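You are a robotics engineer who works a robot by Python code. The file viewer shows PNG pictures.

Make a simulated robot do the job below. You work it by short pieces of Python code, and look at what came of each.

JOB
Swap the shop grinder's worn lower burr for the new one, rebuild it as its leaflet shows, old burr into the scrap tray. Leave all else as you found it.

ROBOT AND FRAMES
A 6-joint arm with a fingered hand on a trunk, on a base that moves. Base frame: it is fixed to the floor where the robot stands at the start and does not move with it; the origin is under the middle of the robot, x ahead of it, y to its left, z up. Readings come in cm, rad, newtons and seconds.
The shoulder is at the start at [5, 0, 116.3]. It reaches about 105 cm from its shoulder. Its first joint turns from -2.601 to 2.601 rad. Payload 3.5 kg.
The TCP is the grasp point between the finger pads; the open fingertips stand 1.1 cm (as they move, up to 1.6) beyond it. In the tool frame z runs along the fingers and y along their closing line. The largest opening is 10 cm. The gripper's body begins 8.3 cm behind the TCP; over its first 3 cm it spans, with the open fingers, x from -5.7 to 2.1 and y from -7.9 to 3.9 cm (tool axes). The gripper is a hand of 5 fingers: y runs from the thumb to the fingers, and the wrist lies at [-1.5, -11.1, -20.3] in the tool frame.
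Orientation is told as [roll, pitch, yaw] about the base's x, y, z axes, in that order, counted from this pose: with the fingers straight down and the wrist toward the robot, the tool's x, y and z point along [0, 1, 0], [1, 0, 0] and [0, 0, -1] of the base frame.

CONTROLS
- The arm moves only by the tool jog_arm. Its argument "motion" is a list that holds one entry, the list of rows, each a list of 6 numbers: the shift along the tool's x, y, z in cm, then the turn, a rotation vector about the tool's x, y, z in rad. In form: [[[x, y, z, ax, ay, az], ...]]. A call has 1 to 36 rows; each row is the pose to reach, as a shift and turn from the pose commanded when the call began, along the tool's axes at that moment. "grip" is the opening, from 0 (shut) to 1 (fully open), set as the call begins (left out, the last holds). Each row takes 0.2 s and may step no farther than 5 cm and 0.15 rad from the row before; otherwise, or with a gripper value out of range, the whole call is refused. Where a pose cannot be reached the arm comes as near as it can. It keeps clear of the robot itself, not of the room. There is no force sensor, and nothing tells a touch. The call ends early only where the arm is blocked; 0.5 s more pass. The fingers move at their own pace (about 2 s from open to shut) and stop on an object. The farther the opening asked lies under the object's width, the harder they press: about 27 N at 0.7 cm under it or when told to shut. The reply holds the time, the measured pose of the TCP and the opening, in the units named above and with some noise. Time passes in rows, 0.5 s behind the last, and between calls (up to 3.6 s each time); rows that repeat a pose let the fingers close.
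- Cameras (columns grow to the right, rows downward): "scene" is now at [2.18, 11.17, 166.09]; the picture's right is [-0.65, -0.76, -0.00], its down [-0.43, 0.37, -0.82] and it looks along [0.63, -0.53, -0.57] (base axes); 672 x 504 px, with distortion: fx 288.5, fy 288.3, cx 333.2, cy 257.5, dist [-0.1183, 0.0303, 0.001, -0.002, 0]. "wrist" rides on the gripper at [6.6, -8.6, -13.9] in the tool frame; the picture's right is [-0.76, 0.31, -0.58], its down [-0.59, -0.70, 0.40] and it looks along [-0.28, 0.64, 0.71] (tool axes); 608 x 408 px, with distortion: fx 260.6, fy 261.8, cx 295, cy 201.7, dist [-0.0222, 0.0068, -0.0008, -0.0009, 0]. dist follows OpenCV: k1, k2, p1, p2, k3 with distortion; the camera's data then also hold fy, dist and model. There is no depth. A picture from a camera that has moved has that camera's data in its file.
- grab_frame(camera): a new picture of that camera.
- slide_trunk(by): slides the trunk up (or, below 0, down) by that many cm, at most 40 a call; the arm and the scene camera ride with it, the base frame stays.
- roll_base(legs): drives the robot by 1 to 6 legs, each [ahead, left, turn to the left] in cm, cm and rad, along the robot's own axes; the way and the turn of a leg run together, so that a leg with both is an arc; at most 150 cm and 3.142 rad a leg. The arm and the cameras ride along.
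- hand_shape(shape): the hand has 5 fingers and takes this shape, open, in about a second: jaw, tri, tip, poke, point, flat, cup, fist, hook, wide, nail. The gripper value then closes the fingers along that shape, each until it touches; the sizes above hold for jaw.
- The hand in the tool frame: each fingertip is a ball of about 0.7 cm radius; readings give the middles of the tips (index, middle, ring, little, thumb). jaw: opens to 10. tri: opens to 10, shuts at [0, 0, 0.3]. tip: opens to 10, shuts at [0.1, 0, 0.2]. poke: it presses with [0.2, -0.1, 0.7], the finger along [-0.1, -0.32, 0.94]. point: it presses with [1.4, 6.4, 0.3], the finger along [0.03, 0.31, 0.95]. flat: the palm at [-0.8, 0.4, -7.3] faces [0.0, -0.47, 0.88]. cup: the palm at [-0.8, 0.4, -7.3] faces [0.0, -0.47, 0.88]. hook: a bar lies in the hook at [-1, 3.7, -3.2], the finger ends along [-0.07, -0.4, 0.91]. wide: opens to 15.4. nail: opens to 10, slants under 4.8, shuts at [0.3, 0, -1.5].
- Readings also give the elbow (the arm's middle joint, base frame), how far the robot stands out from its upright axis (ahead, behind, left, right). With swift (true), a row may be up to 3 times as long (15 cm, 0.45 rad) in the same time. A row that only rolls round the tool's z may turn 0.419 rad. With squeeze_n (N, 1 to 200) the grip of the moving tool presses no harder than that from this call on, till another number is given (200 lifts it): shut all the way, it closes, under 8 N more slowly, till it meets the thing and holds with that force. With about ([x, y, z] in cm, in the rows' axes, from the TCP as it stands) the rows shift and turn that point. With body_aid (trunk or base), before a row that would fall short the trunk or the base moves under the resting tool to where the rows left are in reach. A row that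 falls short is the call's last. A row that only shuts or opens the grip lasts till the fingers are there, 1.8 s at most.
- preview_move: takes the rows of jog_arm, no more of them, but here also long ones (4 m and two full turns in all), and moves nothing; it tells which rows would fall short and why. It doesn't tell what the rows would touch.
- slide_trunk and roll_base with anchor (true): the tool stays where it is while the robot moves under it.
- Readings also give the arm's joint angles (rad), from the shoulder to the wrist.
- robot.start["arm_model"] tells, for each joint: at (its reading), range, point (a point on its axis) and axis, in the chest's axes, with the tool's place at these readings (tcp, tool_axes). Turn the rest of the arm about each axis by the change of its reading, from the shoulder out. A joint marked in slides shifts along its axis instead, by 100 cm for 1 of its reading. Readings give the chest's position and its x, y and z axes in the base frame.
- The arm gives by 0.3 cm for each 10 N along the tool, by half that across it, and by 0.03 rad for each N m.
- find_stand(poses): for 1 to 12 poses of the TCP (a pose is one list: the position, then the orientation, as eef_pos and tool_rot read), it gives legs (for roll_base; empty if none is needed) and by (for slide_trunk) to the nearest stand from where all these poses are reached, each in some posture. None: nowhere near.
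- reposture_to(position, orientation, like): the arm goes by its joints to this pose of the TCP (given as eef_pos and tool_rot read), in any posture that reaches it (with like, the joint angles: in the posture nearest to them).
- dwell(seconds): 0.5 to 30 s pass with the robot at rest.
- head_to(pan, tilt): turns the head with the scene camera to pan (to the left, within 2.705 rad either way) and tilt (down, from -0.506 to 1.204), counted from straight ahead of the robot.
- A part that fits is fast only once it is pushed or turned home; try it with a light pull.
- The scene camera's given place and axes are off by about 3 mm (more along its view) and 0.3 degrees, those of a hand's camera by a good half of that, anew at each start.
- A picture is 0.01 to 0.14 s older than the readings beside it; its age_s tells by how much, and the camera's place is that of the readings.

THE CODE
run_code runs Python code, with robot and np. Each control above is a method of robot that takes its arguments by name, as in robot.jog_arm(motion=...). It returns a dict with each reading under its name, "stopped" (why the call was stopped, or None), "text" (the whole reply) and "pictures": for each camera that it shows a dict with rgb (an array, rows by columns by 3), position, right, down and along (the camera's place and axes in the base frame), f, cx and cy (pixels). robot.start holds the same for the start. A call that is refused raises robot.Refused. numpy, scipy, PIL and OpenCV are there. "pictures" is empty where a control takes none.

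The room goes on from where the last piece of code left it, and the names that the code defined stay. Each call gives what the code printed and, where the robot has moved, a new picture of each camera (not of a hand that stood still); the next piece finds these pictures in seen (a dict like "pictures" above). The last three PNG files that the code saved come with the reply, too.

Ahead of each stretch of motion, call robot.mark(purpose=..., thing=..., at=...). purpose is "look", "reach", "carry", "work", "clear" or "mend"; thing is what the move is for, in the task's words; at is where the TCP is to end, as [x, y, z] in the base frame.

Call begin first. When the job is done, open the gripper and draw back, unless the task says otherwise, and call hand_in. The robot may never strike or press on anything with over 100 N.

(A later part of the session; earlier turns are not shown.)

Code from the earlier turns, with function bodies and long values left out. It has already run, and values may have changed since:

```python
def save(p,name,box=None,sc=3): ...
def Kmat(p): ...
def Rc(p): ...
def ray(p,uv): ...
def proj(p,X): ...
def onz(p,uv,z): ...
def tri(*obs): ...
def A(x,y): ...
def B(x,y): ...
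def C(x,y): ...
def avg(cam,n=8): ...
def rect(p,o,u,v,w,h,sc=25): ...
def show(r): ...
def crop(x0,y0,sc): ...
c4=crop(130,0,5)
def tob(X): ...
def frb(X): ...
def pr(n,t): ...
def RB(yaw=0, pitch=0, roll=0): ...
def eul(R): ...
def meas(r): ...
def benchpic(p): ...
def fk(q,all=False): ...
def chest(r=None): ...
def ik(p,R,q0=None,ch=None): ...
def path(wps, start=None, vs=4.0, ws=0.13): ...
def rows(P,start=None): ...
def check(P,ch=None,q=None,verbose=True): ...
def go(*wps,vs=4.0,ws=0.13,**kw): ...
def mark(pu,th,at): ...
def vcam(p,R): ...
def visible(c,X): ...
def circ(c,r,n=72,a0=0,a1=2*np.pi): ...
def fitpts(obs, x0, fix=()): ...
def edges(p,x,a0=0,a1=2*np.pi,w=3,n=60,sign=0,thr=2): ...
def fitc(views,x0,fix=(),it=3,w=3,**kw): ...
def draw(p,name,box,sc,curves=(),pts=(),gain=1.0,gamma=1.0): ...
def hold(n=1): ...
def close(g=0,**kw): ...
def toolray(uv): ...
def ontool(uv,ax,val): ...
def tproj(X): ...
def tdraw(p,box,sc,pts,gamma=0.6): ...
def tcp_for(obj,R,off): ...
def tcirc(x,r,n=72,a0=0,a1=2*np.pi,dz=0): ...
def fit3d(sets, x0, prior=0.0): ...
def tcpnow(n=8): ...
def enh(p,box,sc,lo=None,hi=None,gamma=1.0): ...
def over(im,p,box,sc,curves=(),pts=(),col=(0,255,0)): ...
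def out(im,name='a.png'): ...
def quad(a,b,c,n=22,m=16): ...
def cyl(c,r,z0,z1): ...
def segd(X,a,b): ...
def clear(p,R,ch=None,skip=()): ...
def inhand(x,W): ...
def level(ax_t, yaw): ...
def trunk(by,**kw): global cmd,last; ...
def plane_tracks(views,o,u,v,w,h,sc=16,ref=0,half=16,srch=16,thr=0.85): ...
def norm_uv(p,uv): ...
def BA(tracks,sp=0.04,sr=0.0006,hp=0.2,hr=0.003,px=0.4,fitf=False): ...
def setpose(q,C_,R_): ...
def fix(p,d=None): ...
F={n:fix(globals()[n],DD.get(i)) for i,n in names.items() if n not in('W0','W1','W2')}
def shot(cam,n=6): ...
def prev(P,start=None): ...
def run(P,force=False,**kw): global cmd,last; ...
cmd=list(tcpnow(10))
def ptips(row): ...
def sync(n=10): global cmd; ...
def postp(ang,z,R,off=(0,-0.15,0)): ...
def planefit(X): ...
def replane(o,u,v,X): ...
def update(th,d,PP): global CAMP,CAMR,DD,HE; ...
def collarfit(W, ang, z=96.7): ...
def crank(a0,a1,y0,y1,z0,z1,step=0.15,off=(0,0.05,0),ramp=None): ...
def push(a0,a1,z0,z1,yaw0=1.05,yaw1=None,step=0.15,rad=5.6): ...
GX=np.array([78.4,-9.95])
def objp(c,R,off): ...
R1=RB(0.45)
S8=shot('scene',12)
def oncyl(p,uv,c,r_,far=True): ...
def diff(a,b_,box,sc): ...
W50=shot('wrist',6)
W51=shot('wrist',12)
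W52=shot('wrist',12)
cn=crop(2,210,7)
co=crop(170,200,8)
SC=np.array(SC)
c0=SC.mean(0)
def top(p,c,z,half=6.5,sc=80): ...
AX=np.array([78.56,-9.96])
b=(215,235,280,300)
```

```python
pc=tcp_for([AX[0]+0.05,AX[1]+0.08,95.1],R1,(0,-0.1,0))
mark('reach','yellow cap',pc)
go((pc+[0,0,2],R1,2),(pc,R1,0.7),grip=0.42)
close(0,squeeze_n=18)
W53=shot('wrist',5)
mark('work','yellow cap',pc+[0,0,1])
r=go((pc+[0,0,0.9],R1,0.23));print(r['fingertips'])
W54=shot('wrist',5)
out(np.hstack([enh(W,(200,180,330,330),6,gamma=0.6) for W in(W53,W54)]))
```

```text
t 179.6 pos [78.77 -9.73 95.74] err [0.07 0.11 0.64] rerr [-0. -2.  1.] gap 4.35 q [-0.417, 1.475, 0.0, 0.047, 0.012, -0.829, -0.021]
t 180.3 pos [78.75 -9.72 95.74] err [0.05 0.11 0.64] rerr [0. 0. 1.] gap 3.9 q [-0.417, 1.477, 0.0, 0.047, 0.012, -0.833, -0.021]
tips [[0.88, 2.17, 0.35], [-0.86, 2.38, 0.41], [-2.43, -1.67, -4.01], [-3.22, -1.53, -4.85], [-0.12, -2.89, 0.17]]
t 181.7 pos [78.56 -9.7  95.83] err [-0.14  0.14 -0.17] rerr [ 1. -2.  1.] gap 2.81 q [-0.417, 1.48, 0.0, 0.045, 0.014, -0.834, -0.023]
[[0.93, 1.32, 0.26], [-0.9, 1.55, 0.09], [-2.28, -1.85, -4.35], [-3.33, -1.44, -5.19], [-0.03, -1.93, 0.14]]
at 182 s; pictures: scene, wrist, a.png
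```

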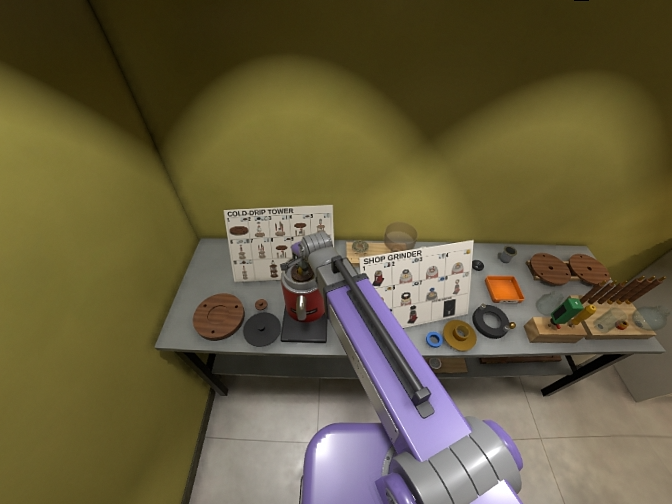

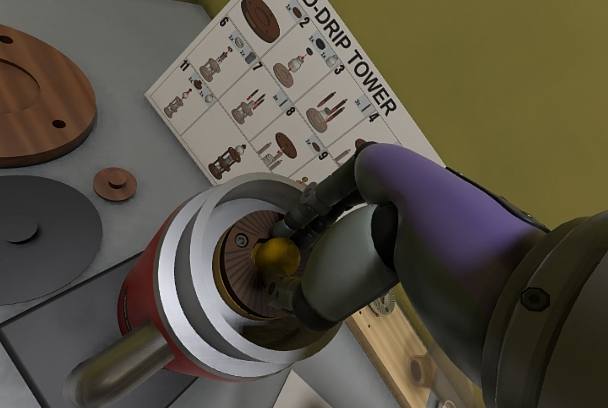

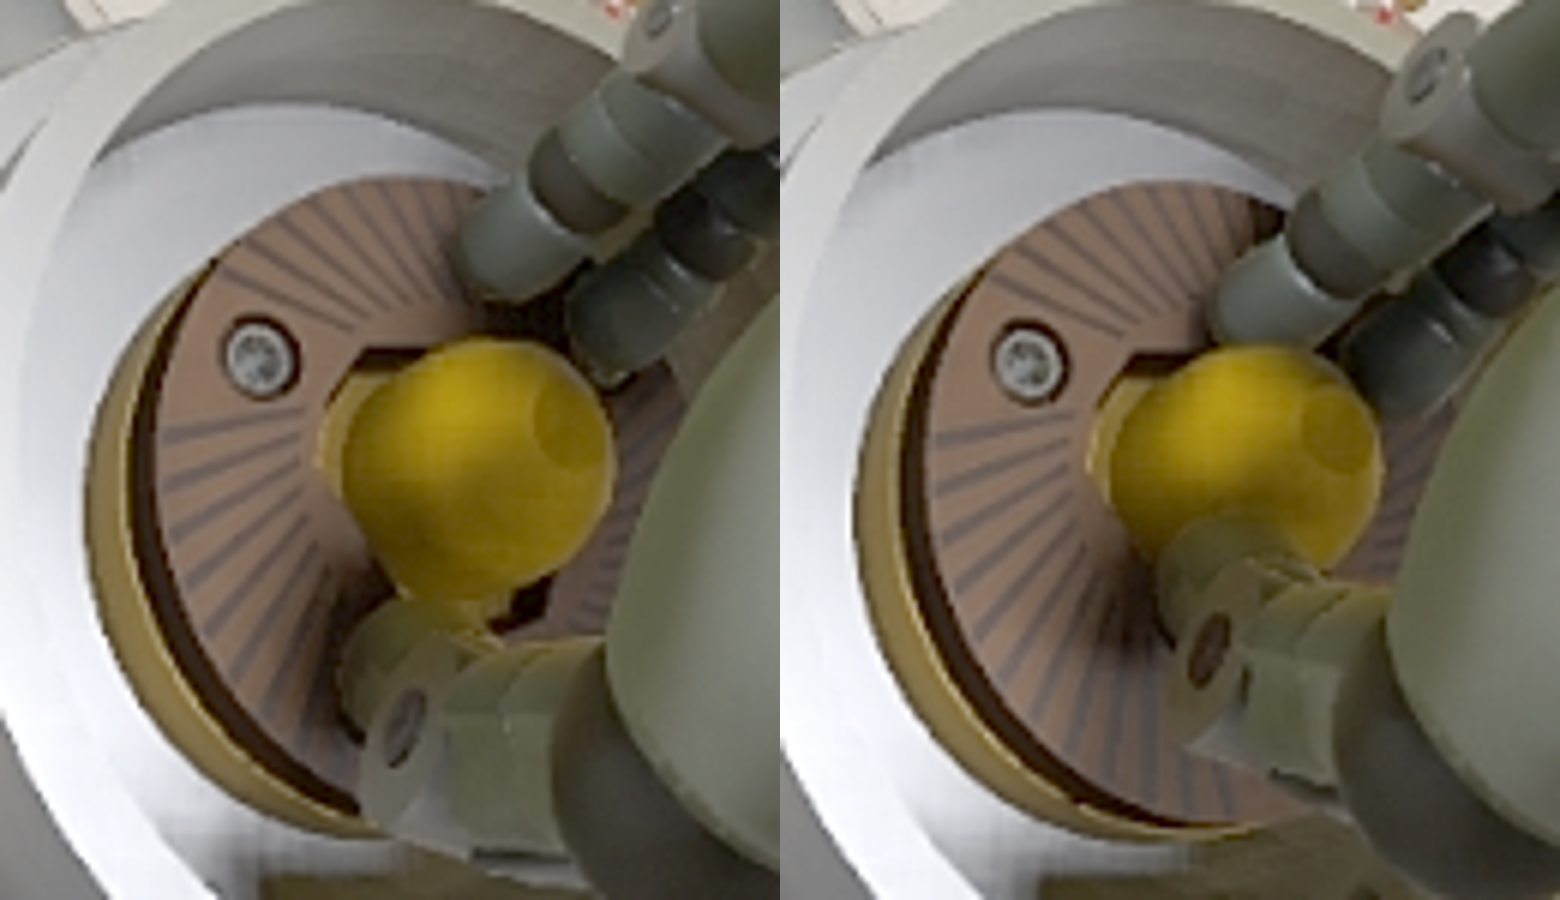

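```python
r=go((pc+[0,0,1.6],R1,0.18));print(r['fingertips'])
W55=shot('wrist',5)
out(np.hstack([enh(W,(200,180,330,330),6,gamma=0.6) for W in(W54,W55)]))
```

```text
t 183.0 pos [78.72 -9.87 96.84] err [ 0.02 -0.03  0.14] rerr [ 1. -3.  1.] gap 1.73 q [-0.415, 1.497, 0.0, 0.044, 0.014, -0.85, -0.023]
[[0.87, 1.13, 0.35], [-0.91, 1.34, 0.21], [-2.31, -2.0, -5.41], [-3.23, -1.71, -6.28], [-0.12, -1.86, 0.15]]
at 183 s; pictures: scene, wrist, a.png
```

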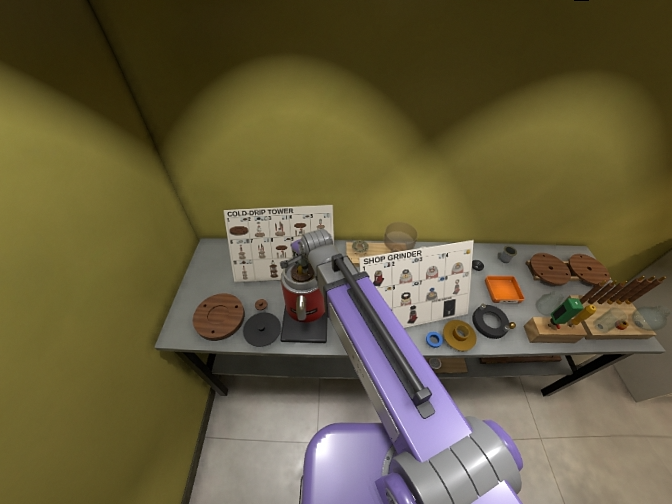

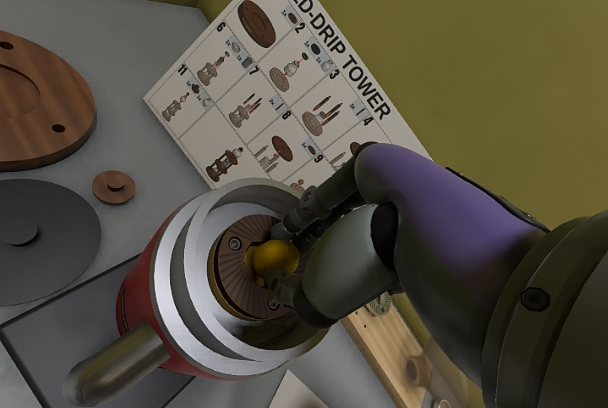

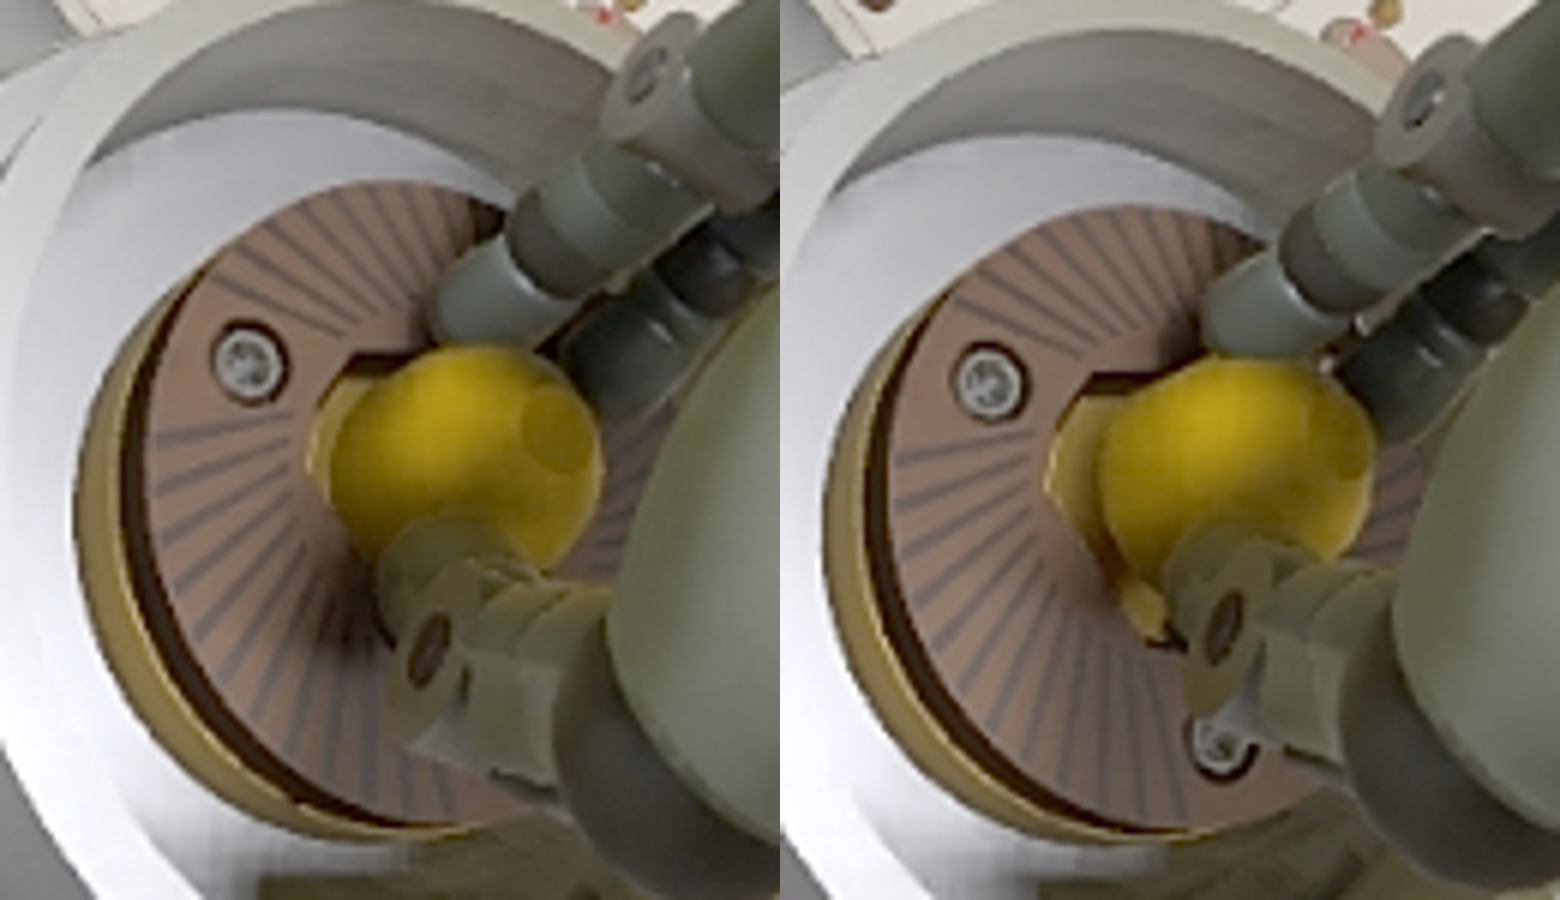

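```python
mark('carry','yellow cap',pc+[0,0,5])
r=go((pc+[0,0,3.2],R1,0.4),squeeze_n=8);print(r['fingertips'])
W56=shot('wrist',5)
out(np.hstack([enh(W,(240,205,320,305),10,gamma=0.6) for W in(W55,W56)]))
```

```text
t 184.4 pos [78.83 -9.88 98.43] err [ 0.13 -0.04  0.13] rerr [ 1. -2.  1.] gap 1.75 q [-0.415, 1.527, 0.0, 0.044, 0.014, -0.88, -0.023]
[[0.92, 1.07, 0.29], [-0.91, 1.34, 0.21], [-2.26, -1.91, -5.44], [-3.23, -1.71, -6.28], [0.1, -2.0, 0.33]]
at 184 s; pictures: scene, wrist, a.png
```

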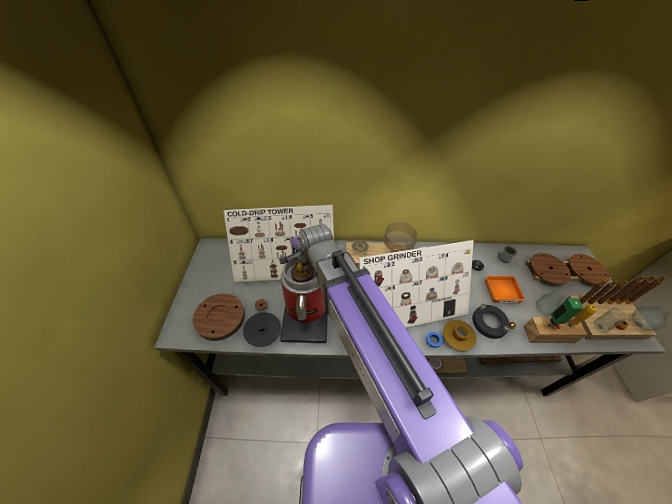

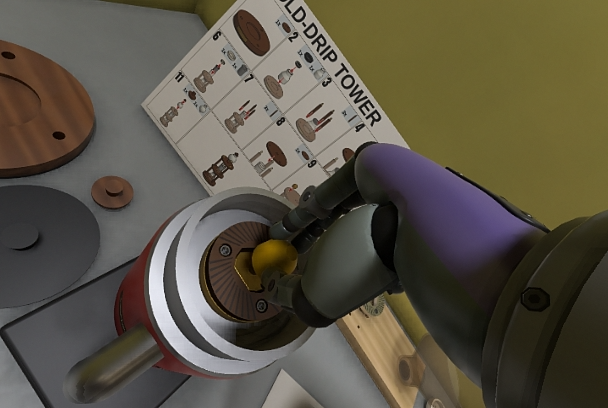

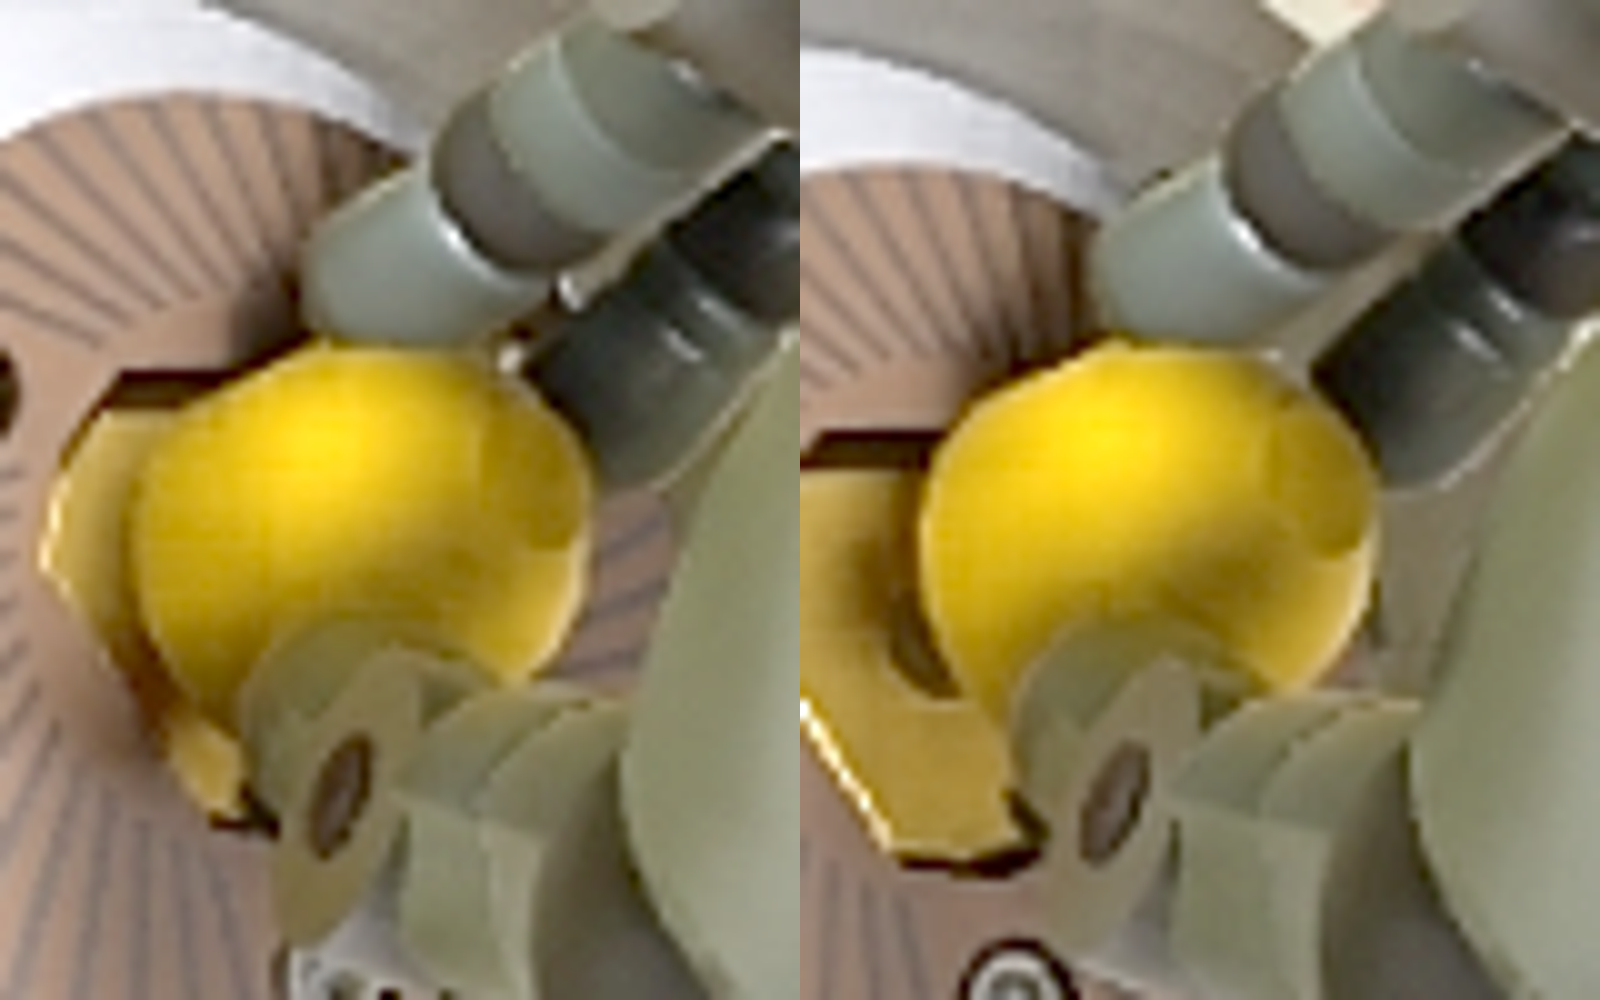

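```python
CAPP=np.array([88.0,-77.5]);Rk=RB(0.2)
P=path([([*AX,104],R1,2.5),([84,-32,105],RB(0.35)),([86,-62,105],Rk),([87,-78,101],Rk),([*CAPP,90],Rk),([*CAPP,77],Rk),([*CAPP,74.8],Rk,1.1)],vs=3.5)
check(P);print(min(clear(*q) for q in P))
mark('carry','yellow cap',[*CAPP,74.1])
r=run(P);print(r['fingertips'])
W57=shot('wrist',5)
out(np.hstack([enh(W,(240,205,320,305),10,gamma=0.6) for W in(W56,W57)]))
```

```text
33 / 34 [ 88.  -77.5  74.8] q [ 0.68  1.22  0.    0.27  0.64 -0.87 -1.2 ]  []
[(4.2, 'shop', 'cam'), (4.8, 'shop', 'palm')]
t 192.2 pos [ 87.7  -77.56  74.84] err [-0.3  -0.06  0.04] rerr [-3. -3.  2.] gap 2.19 q [0.679, 1.216, 0.0, 0.265, 0.642, -0.869, -1.201]
[[0.91, 1.16, 0.27], [-0.91, 1.34, 0.21], [-2.26, -1.91, -5.44], [-3.23, -1.71, -6.28], [0.18, -1.87, 0.17]]
at 192 s; pictures: scene, wrist, a.png
```

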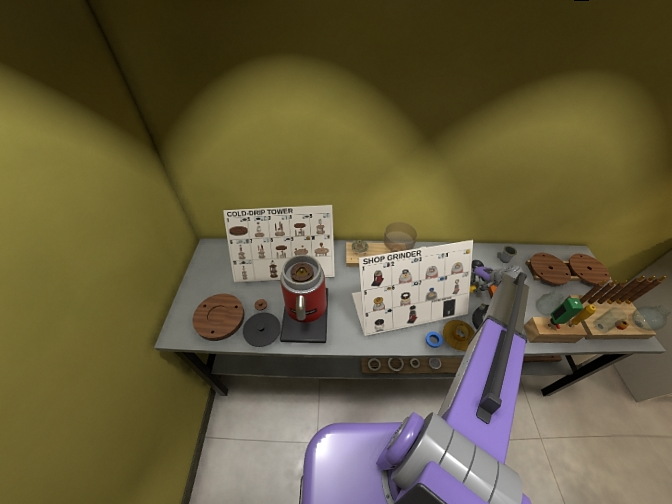

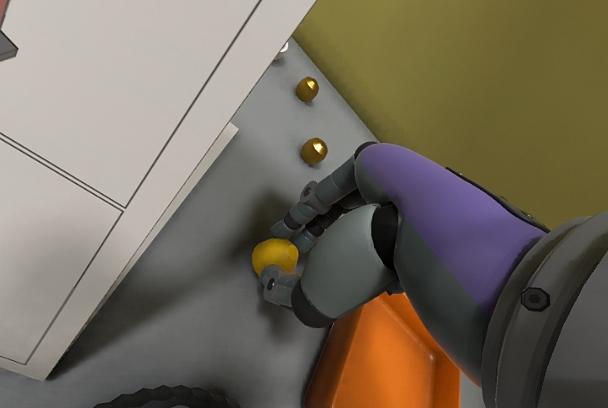

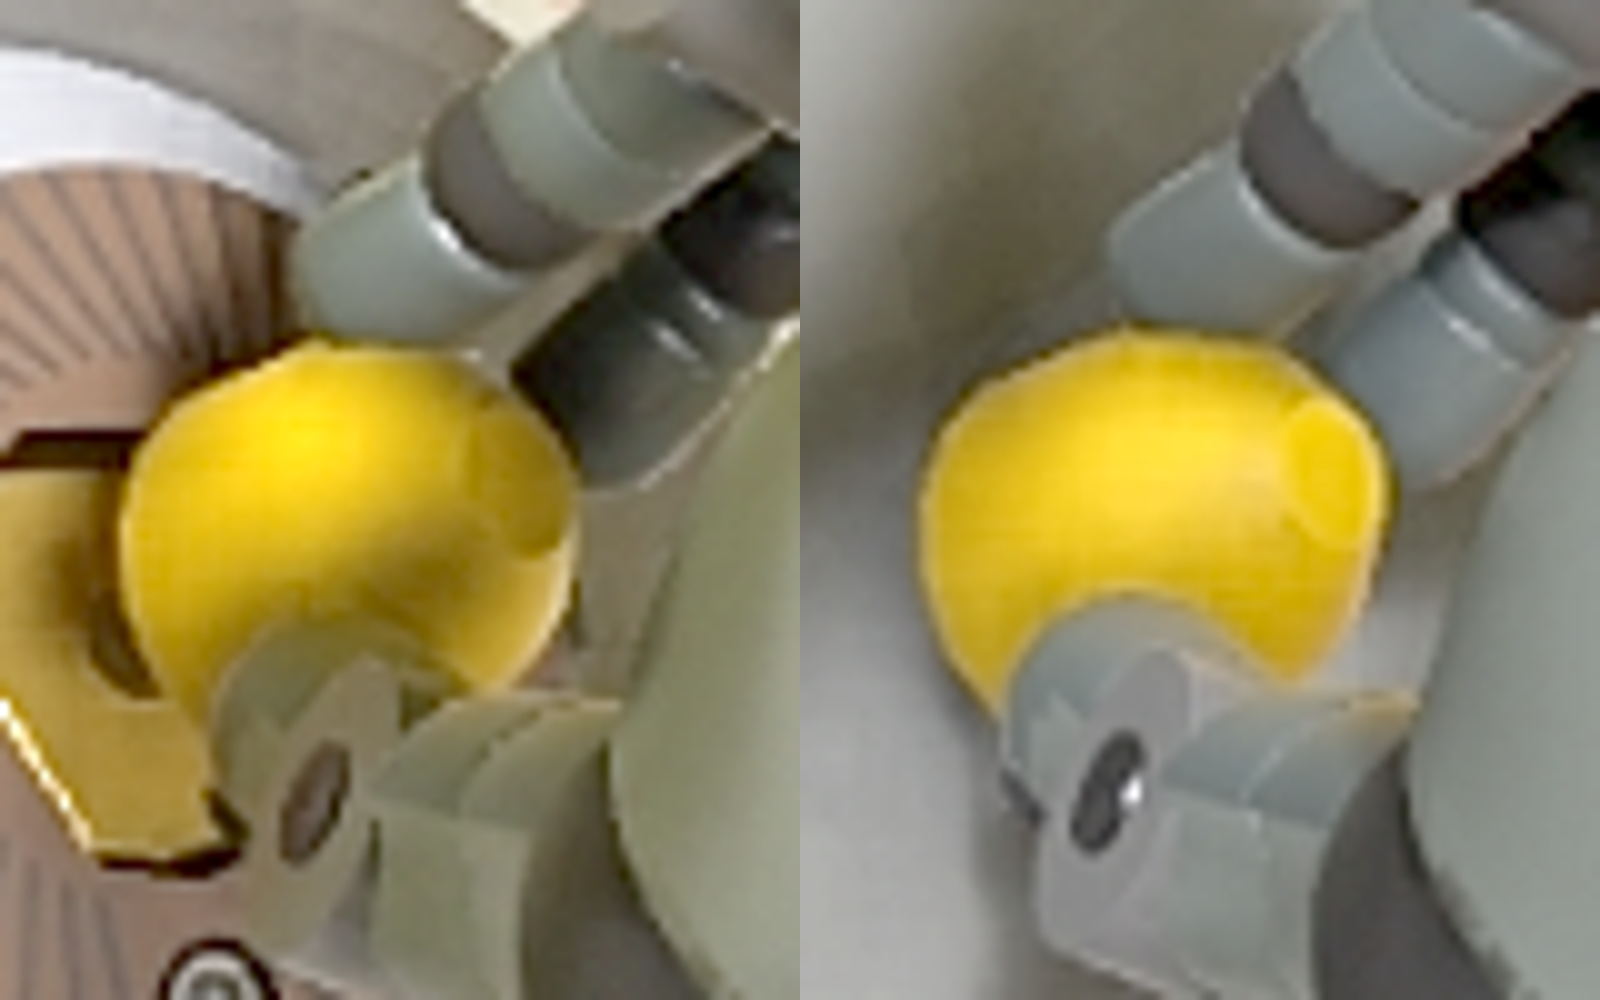

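```python
go(([*CAPP,74.05],Rk,0.27))
W58=shot('wrist',4)
mark('clear','yellow cap',[*CAPP,80])
close(0.42)
go(([*CAPP,80],Rk,2))
W59=shot('wrist',6)
out(np.hstack([enh(W,(210,205,320,315),7,gamma=0.6) for W in(W58,W59)]))
```

```text
t 193.3 pos [ 88.04 -77.57  74.14] err [ 0.04 -0.07  0.09] rerr [-2. -1.  4.] gap 2.2 q [0.679, 1.21, 0.0, 0.271, 0.646, -0.862, -1.206]
t 195.0 pos [ 88.07 -77.6   74.09] err [ 0.07 -0.1   0.04] rerr [-4. -2.  4.] gap 4.14 q [0.679, 1.21, 0.0, 0.271, 0.646, -0.862, -1.206]
tips [[0.9, 2.81, 0.47], [-0.92, 2.83, 0.45], [-2.33, -1.58, -4.03], [-3.3, -1.58, -4.94], [-0.06, -2.92, 0.32]]
t 196.2 pos [ 88.03 -77.4   80.12] err [0.03 0.1  0.12] rerr [-4. -2.  4.] gap 4.14 q [0.675, 1.286, 0.0, 0.251, 0.607, -0.922, -1.145]
at 196 s; pictures: scene, wrist, a.png
```

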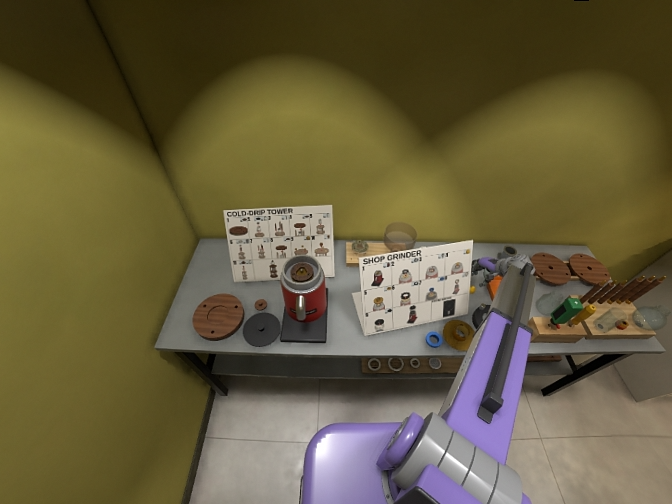

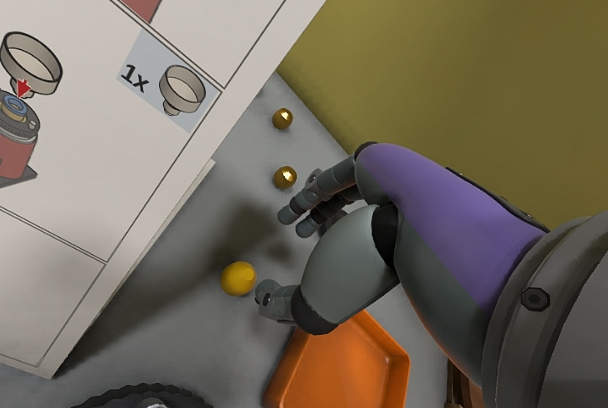

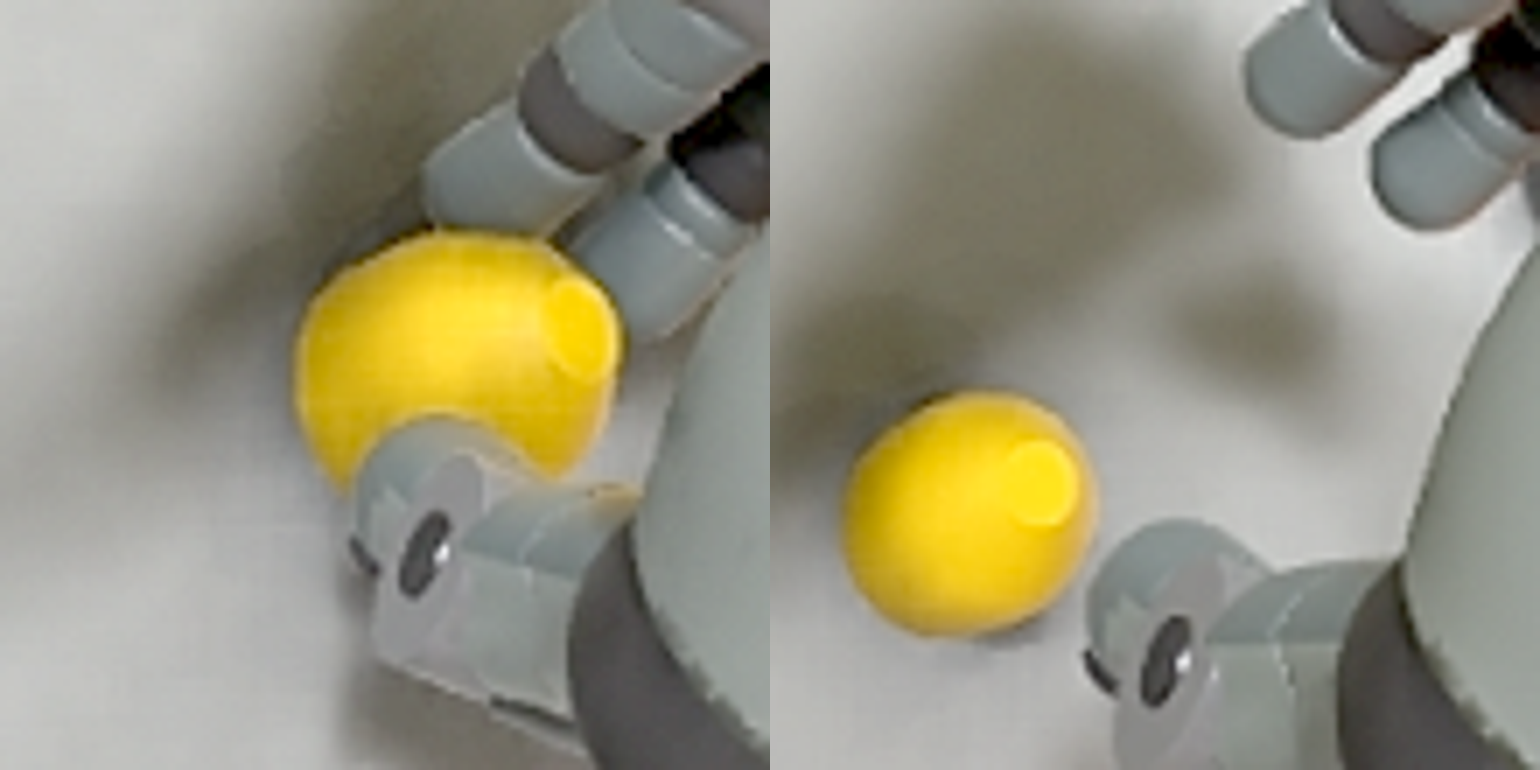

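```python
print('cap',tri((W59,crop(210,205,7)(1042-770,482)),(W58,crop(210,205,7)(578,330))),onz(W59,crop(210,205,7)(1042-770,482),74.45))
DR=np.array([67.2,-99.3])
Gd=np.array([[DR[0]+a,DR[1]+b_,z] for a in(-3,3) for b_ in(-3,3) for z in(79,87,95)])
rng=np.random.default_rng(0);res=[]
sh=np.array([21.7,-38.4,121])
for i in range(60000):
    p=rng.uniform([55,-100,84],[72,-80,102]);e=rng.uniform([-1.6,-0.9,-0.3],[0.2,0.2,0.3]);R=RB(*e)
    if np.hypot(*(p[:2]-DR))<9 and p[2]<99: continue
    c=vcam(p,R);uv=visible(c,Gd)
    if uv is None: continue
    v=c['position']-[*DR,86]; 
    if v[0]>-6 or v[1]<6: continue
    sc=np.linalg.norm(uv[0]-uv[2])/16
    res.append((sc,p,e,c['position']))
res.sort(key=lambda x:-x[0])
for sc,p,e,c in res[:12]: print(round(sc,2),p,e,c,ik(p,RB(*e)))
out(enh(S8,(525,280,625,350),12))
```

```text
cap (array([ 87.36, -77.4 ,  75.19]), [0.03, 0.03]) [ 87.74 -77.56  74.45]
12.56 [ 57.07 -99.81  87.71] [-1.41 -0.68  0.19] [ 58.25 -83.3   93.71] (array([ 1.02,  1.1 ,  0.  ,  0.07,  0.85,  0.33, -0.61]), [])
12.34 [ 58.06 -99.22  88.61] [-1.16 -0.87  0.05] [ 56.88 -81.82  90.97] (array([ 1.05,  1.05,  0.  ,  0.08,  0.21,  0.48, -0.15]), [])
12.28 [ 57.89 -98.62  89.99] [-1.27 -0.79 -0.03] [ 59.82 -81.44  93.32] (array([ 0.96,  1.1 ,  0.  ,  0.07,  0.85,  0.47, -0.77]), [])
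12.15 [ 57.28 -99.55  86.9 ] [-1.29 -0.73  0.22] [ 55.98 -82.8   92.14] (array([1.08, 1.07, 0.  , 0.08, 0.17, 0.33, 0.01]), [])
12.08 [ 56.71 -97.91  87.62] [-1.31 -0.81  0.01] [ 58.82 -80.74  90.83] (array([ 0.97,  1.05,  0.  ,  0.07,  0.76,  0.53, -0.64]), [])
12.04 [ 57.   -99.61  87.89] [-1.3  -0.65  0.14] [ 57.07 -83.19  94.23] (array([ 1.05,  1.12,  0.  ,  0.07,  0.68,  0.22, -0.51]), [])
12.03 [ 58.06 -99.08  85.15] [-1.16 -0.87  0.1 ] [ 56.04 -81.78  87.7 ] (array([1.07, 0.99, 0.  , 0.09, 0.06, 0.53, 0.02]), [])
11.9 [ 55.39 -99.73  90.13] [-0.93 -0.85 -0.09] [ 52.22 -82.54  92.15] (array([ 1.15,  1.07,  0.  ,  0.06, -0.3 ,  0.44,  0.21]), [])
11.82 [ 57.32 -98.76  88.38] [-1.17 -0.83  0.08] [ 55.78 -81.5   91.44] (array([ 1.07,  1.05,  0.  ,  0.07,  0.13,  0.44, -0.05]), [])
11.81 [ 56.18 -99.66  93.38] [-0.58 -0.89 -0.22] [ 48.83 -83.68  94.06] (array([ 1.24,  1.12,  0.  ,  0.07, -4.03, -0.62,  3.78]), [4, 6])
11.74 [ 56.59 -99.79  84.77] [-0.79 -0.87 -0.25] [ 53.16 -82.55  85.6 ] (array([ 1.13,  0.99,  0.  ,  0.1 , -0.23,  0.56,  0.03]), [])
11.74 [ 57.81 -97.81  85.57] [-1.17 -0.89 -0.06] [ 58.34 -80.3   87.22] (array([ 0.98,  0.99,  0.  ,  0.08,  0.46,  0.6 , -0.41]), [])
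at 196 s; pictures: a.png
```

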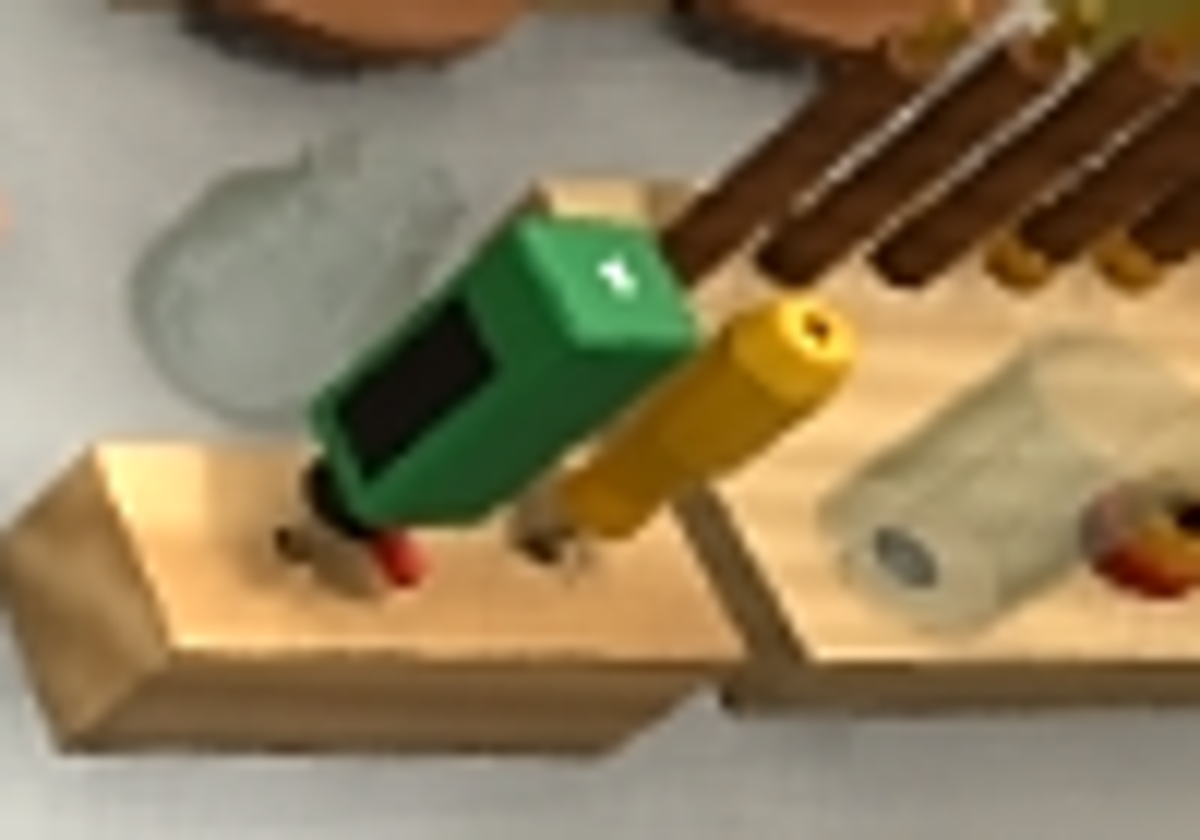

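```python
Rl=RB(-1.1,-0.65,0.1);pl=np.array([57.0,-97.0,89.5])
print(visible(vcam(pl,Rl),Gd) is not None)
P=path([([85,-80,90],RB(0.15)),([72,-85,94],RB(-0.3,-0.2)),([60,-91,92],RB(-0.85,-0.5,0.08)),(pl,Rl)]);check(P);print(min(clear(*q) for q in P))
mark('reach','power driver',pl)
run(P,grip=0.7,squeeze_n=200)
W60=shot('wrist',16)
uv=proj(W60,Gd);print(uv.min(0),uv.max(0))
```

```text
True
14 / 15 [ 57.  -97.   89.5] q [ 1.1   1.13  0.    0.04  2.81 -0.18 -2.75]  []
[(5.5, 'shop', 'palm'), (7.8, 'shop', 'flange')]
t 199.7 pos [ 56.97 -96.87  89.84] err [-0.03  0.13  0.34] rerr [ 4. -3.  1.] gap 6.98 q [1.094, 1.134, 0.0, 0.042, 2.8, -0.173, -2.733]
[99.91 76.56] [283.39 292.04]
at 200 s; pictures: scene, wrist
```

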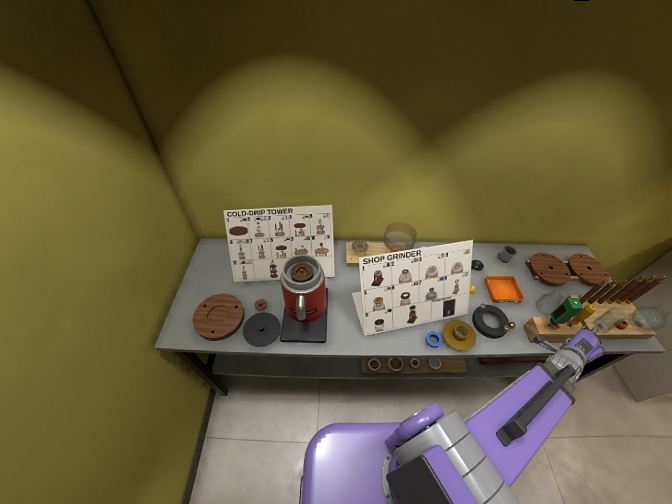

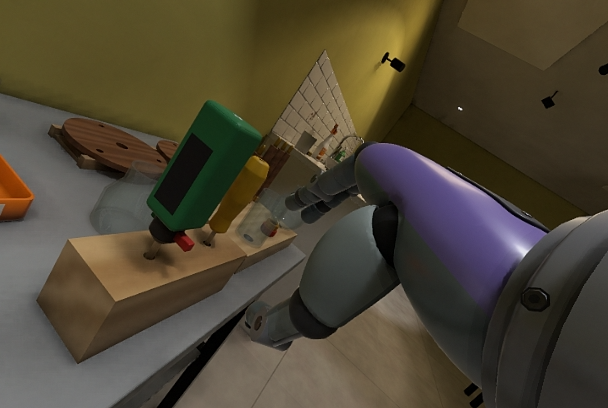

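```python
out(enh(W60,(120,85,290,285),6,gamma=0.55));out(enh(W60,(130,195,230,275),13,gamma=0.5),'b.png')
```

```text
at 200 s; pictures: a.png, b.png
```

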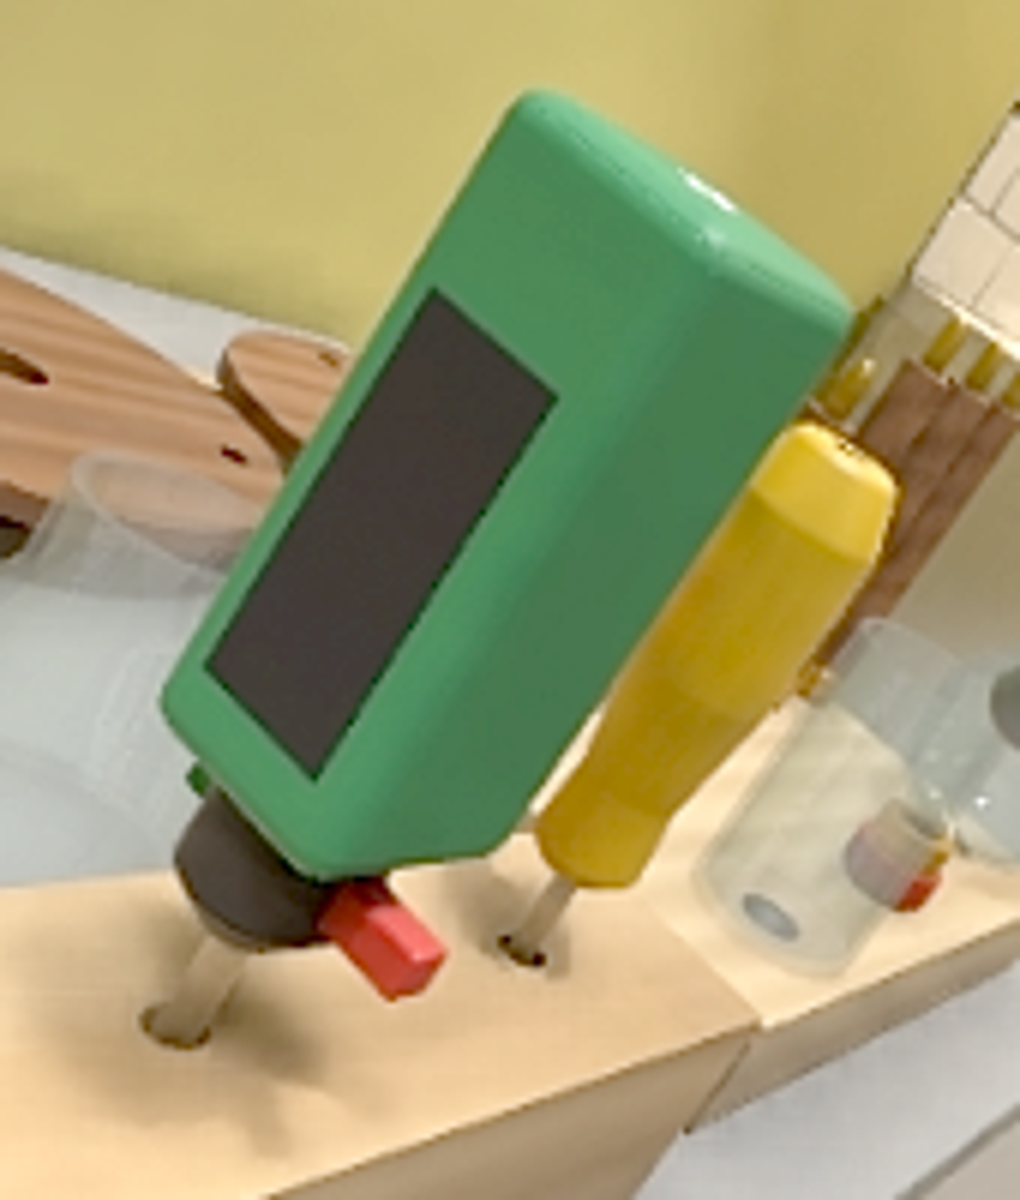

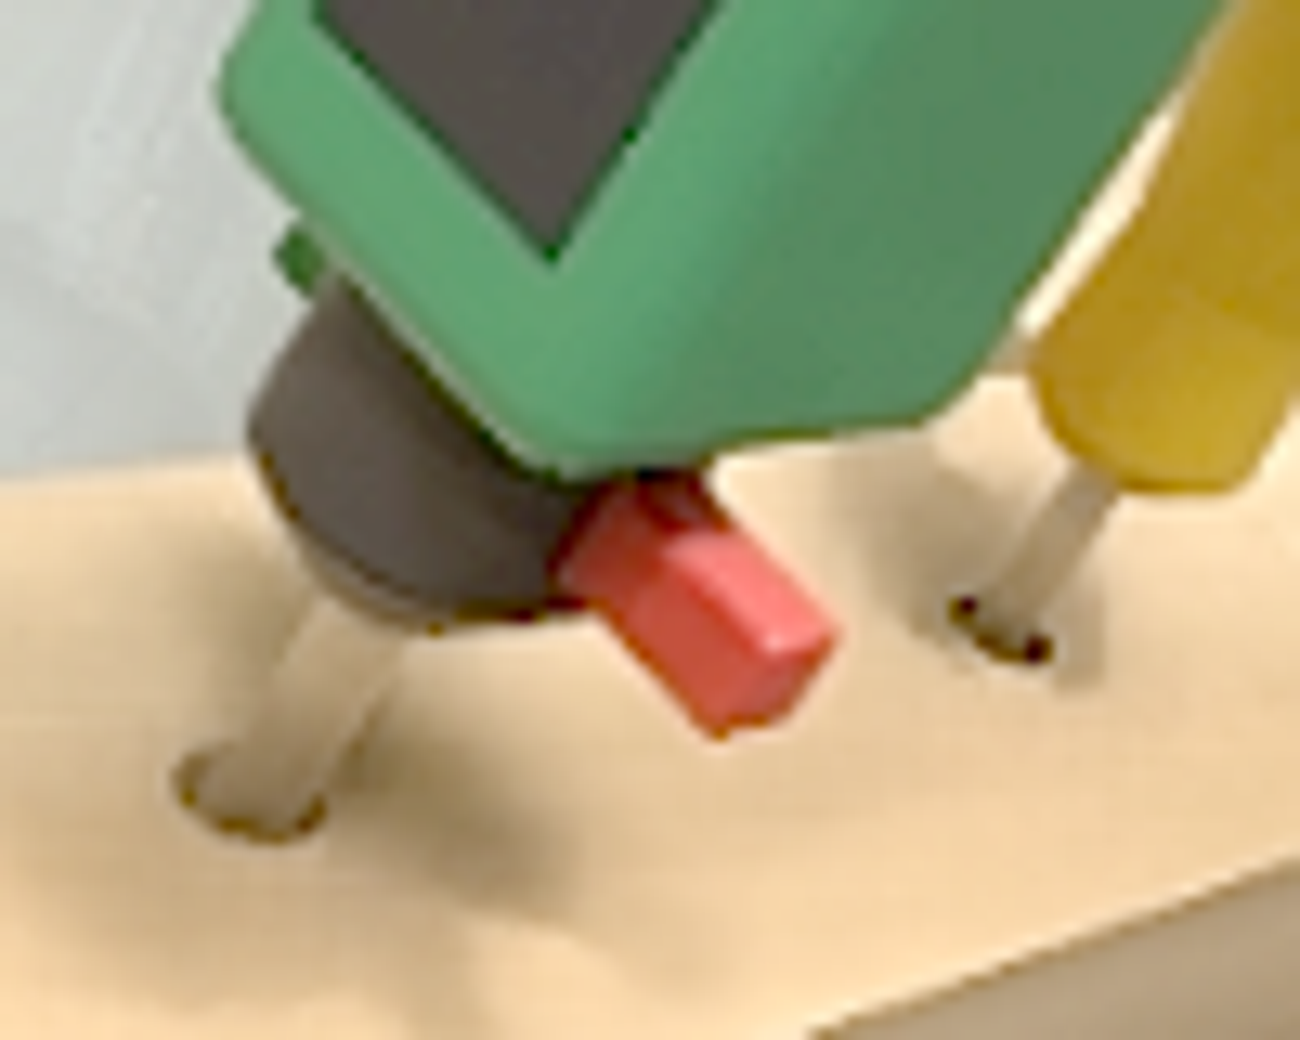

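```python
cp=crop(120,85,6);cq=crop(130,195,13);W2f=F['W2b']
out(enh(W2f,(280,100,380,190),12,gamma=0.6))
print('hole',tri((W60,cq(250,797)),(W2f,c4(828,855))))
print('blockFL',tri((W60,(114.5,302)),(W2f,c4(688,822))),'BL',tri((W60,(68,238.5)),(W2f,c4(762,719))),'FLb',tri((W60,(78,363)),(W2f,c4(601,911))))
print('cross',tri((W60,cp(712,192)),(W2f,c4(1132,612))))
print('red',tri((W60,cq(778,688)),(W2f,c4(866,858))))
```

```text
hole (array([ 67.53, -99.31,  79.07]), [0.0, 0.0])
blockFL (array([ 64.35, -94.22,  78.82]), [0.01, 0.01]) BL (array([ 71.3 , -94.44,  78.85]), [0.01, 0.01]) FLb (array([ 64.33, -94.27,  71.98]), [0.01, 0.01])
cross (array([ 67.48, -99.57,  94.42]), [0.01, 0.01])
red (array([ 64.58, -99.45,  82.74]), [0.04, 0.04])
at 200 s; pictures: a.png
```

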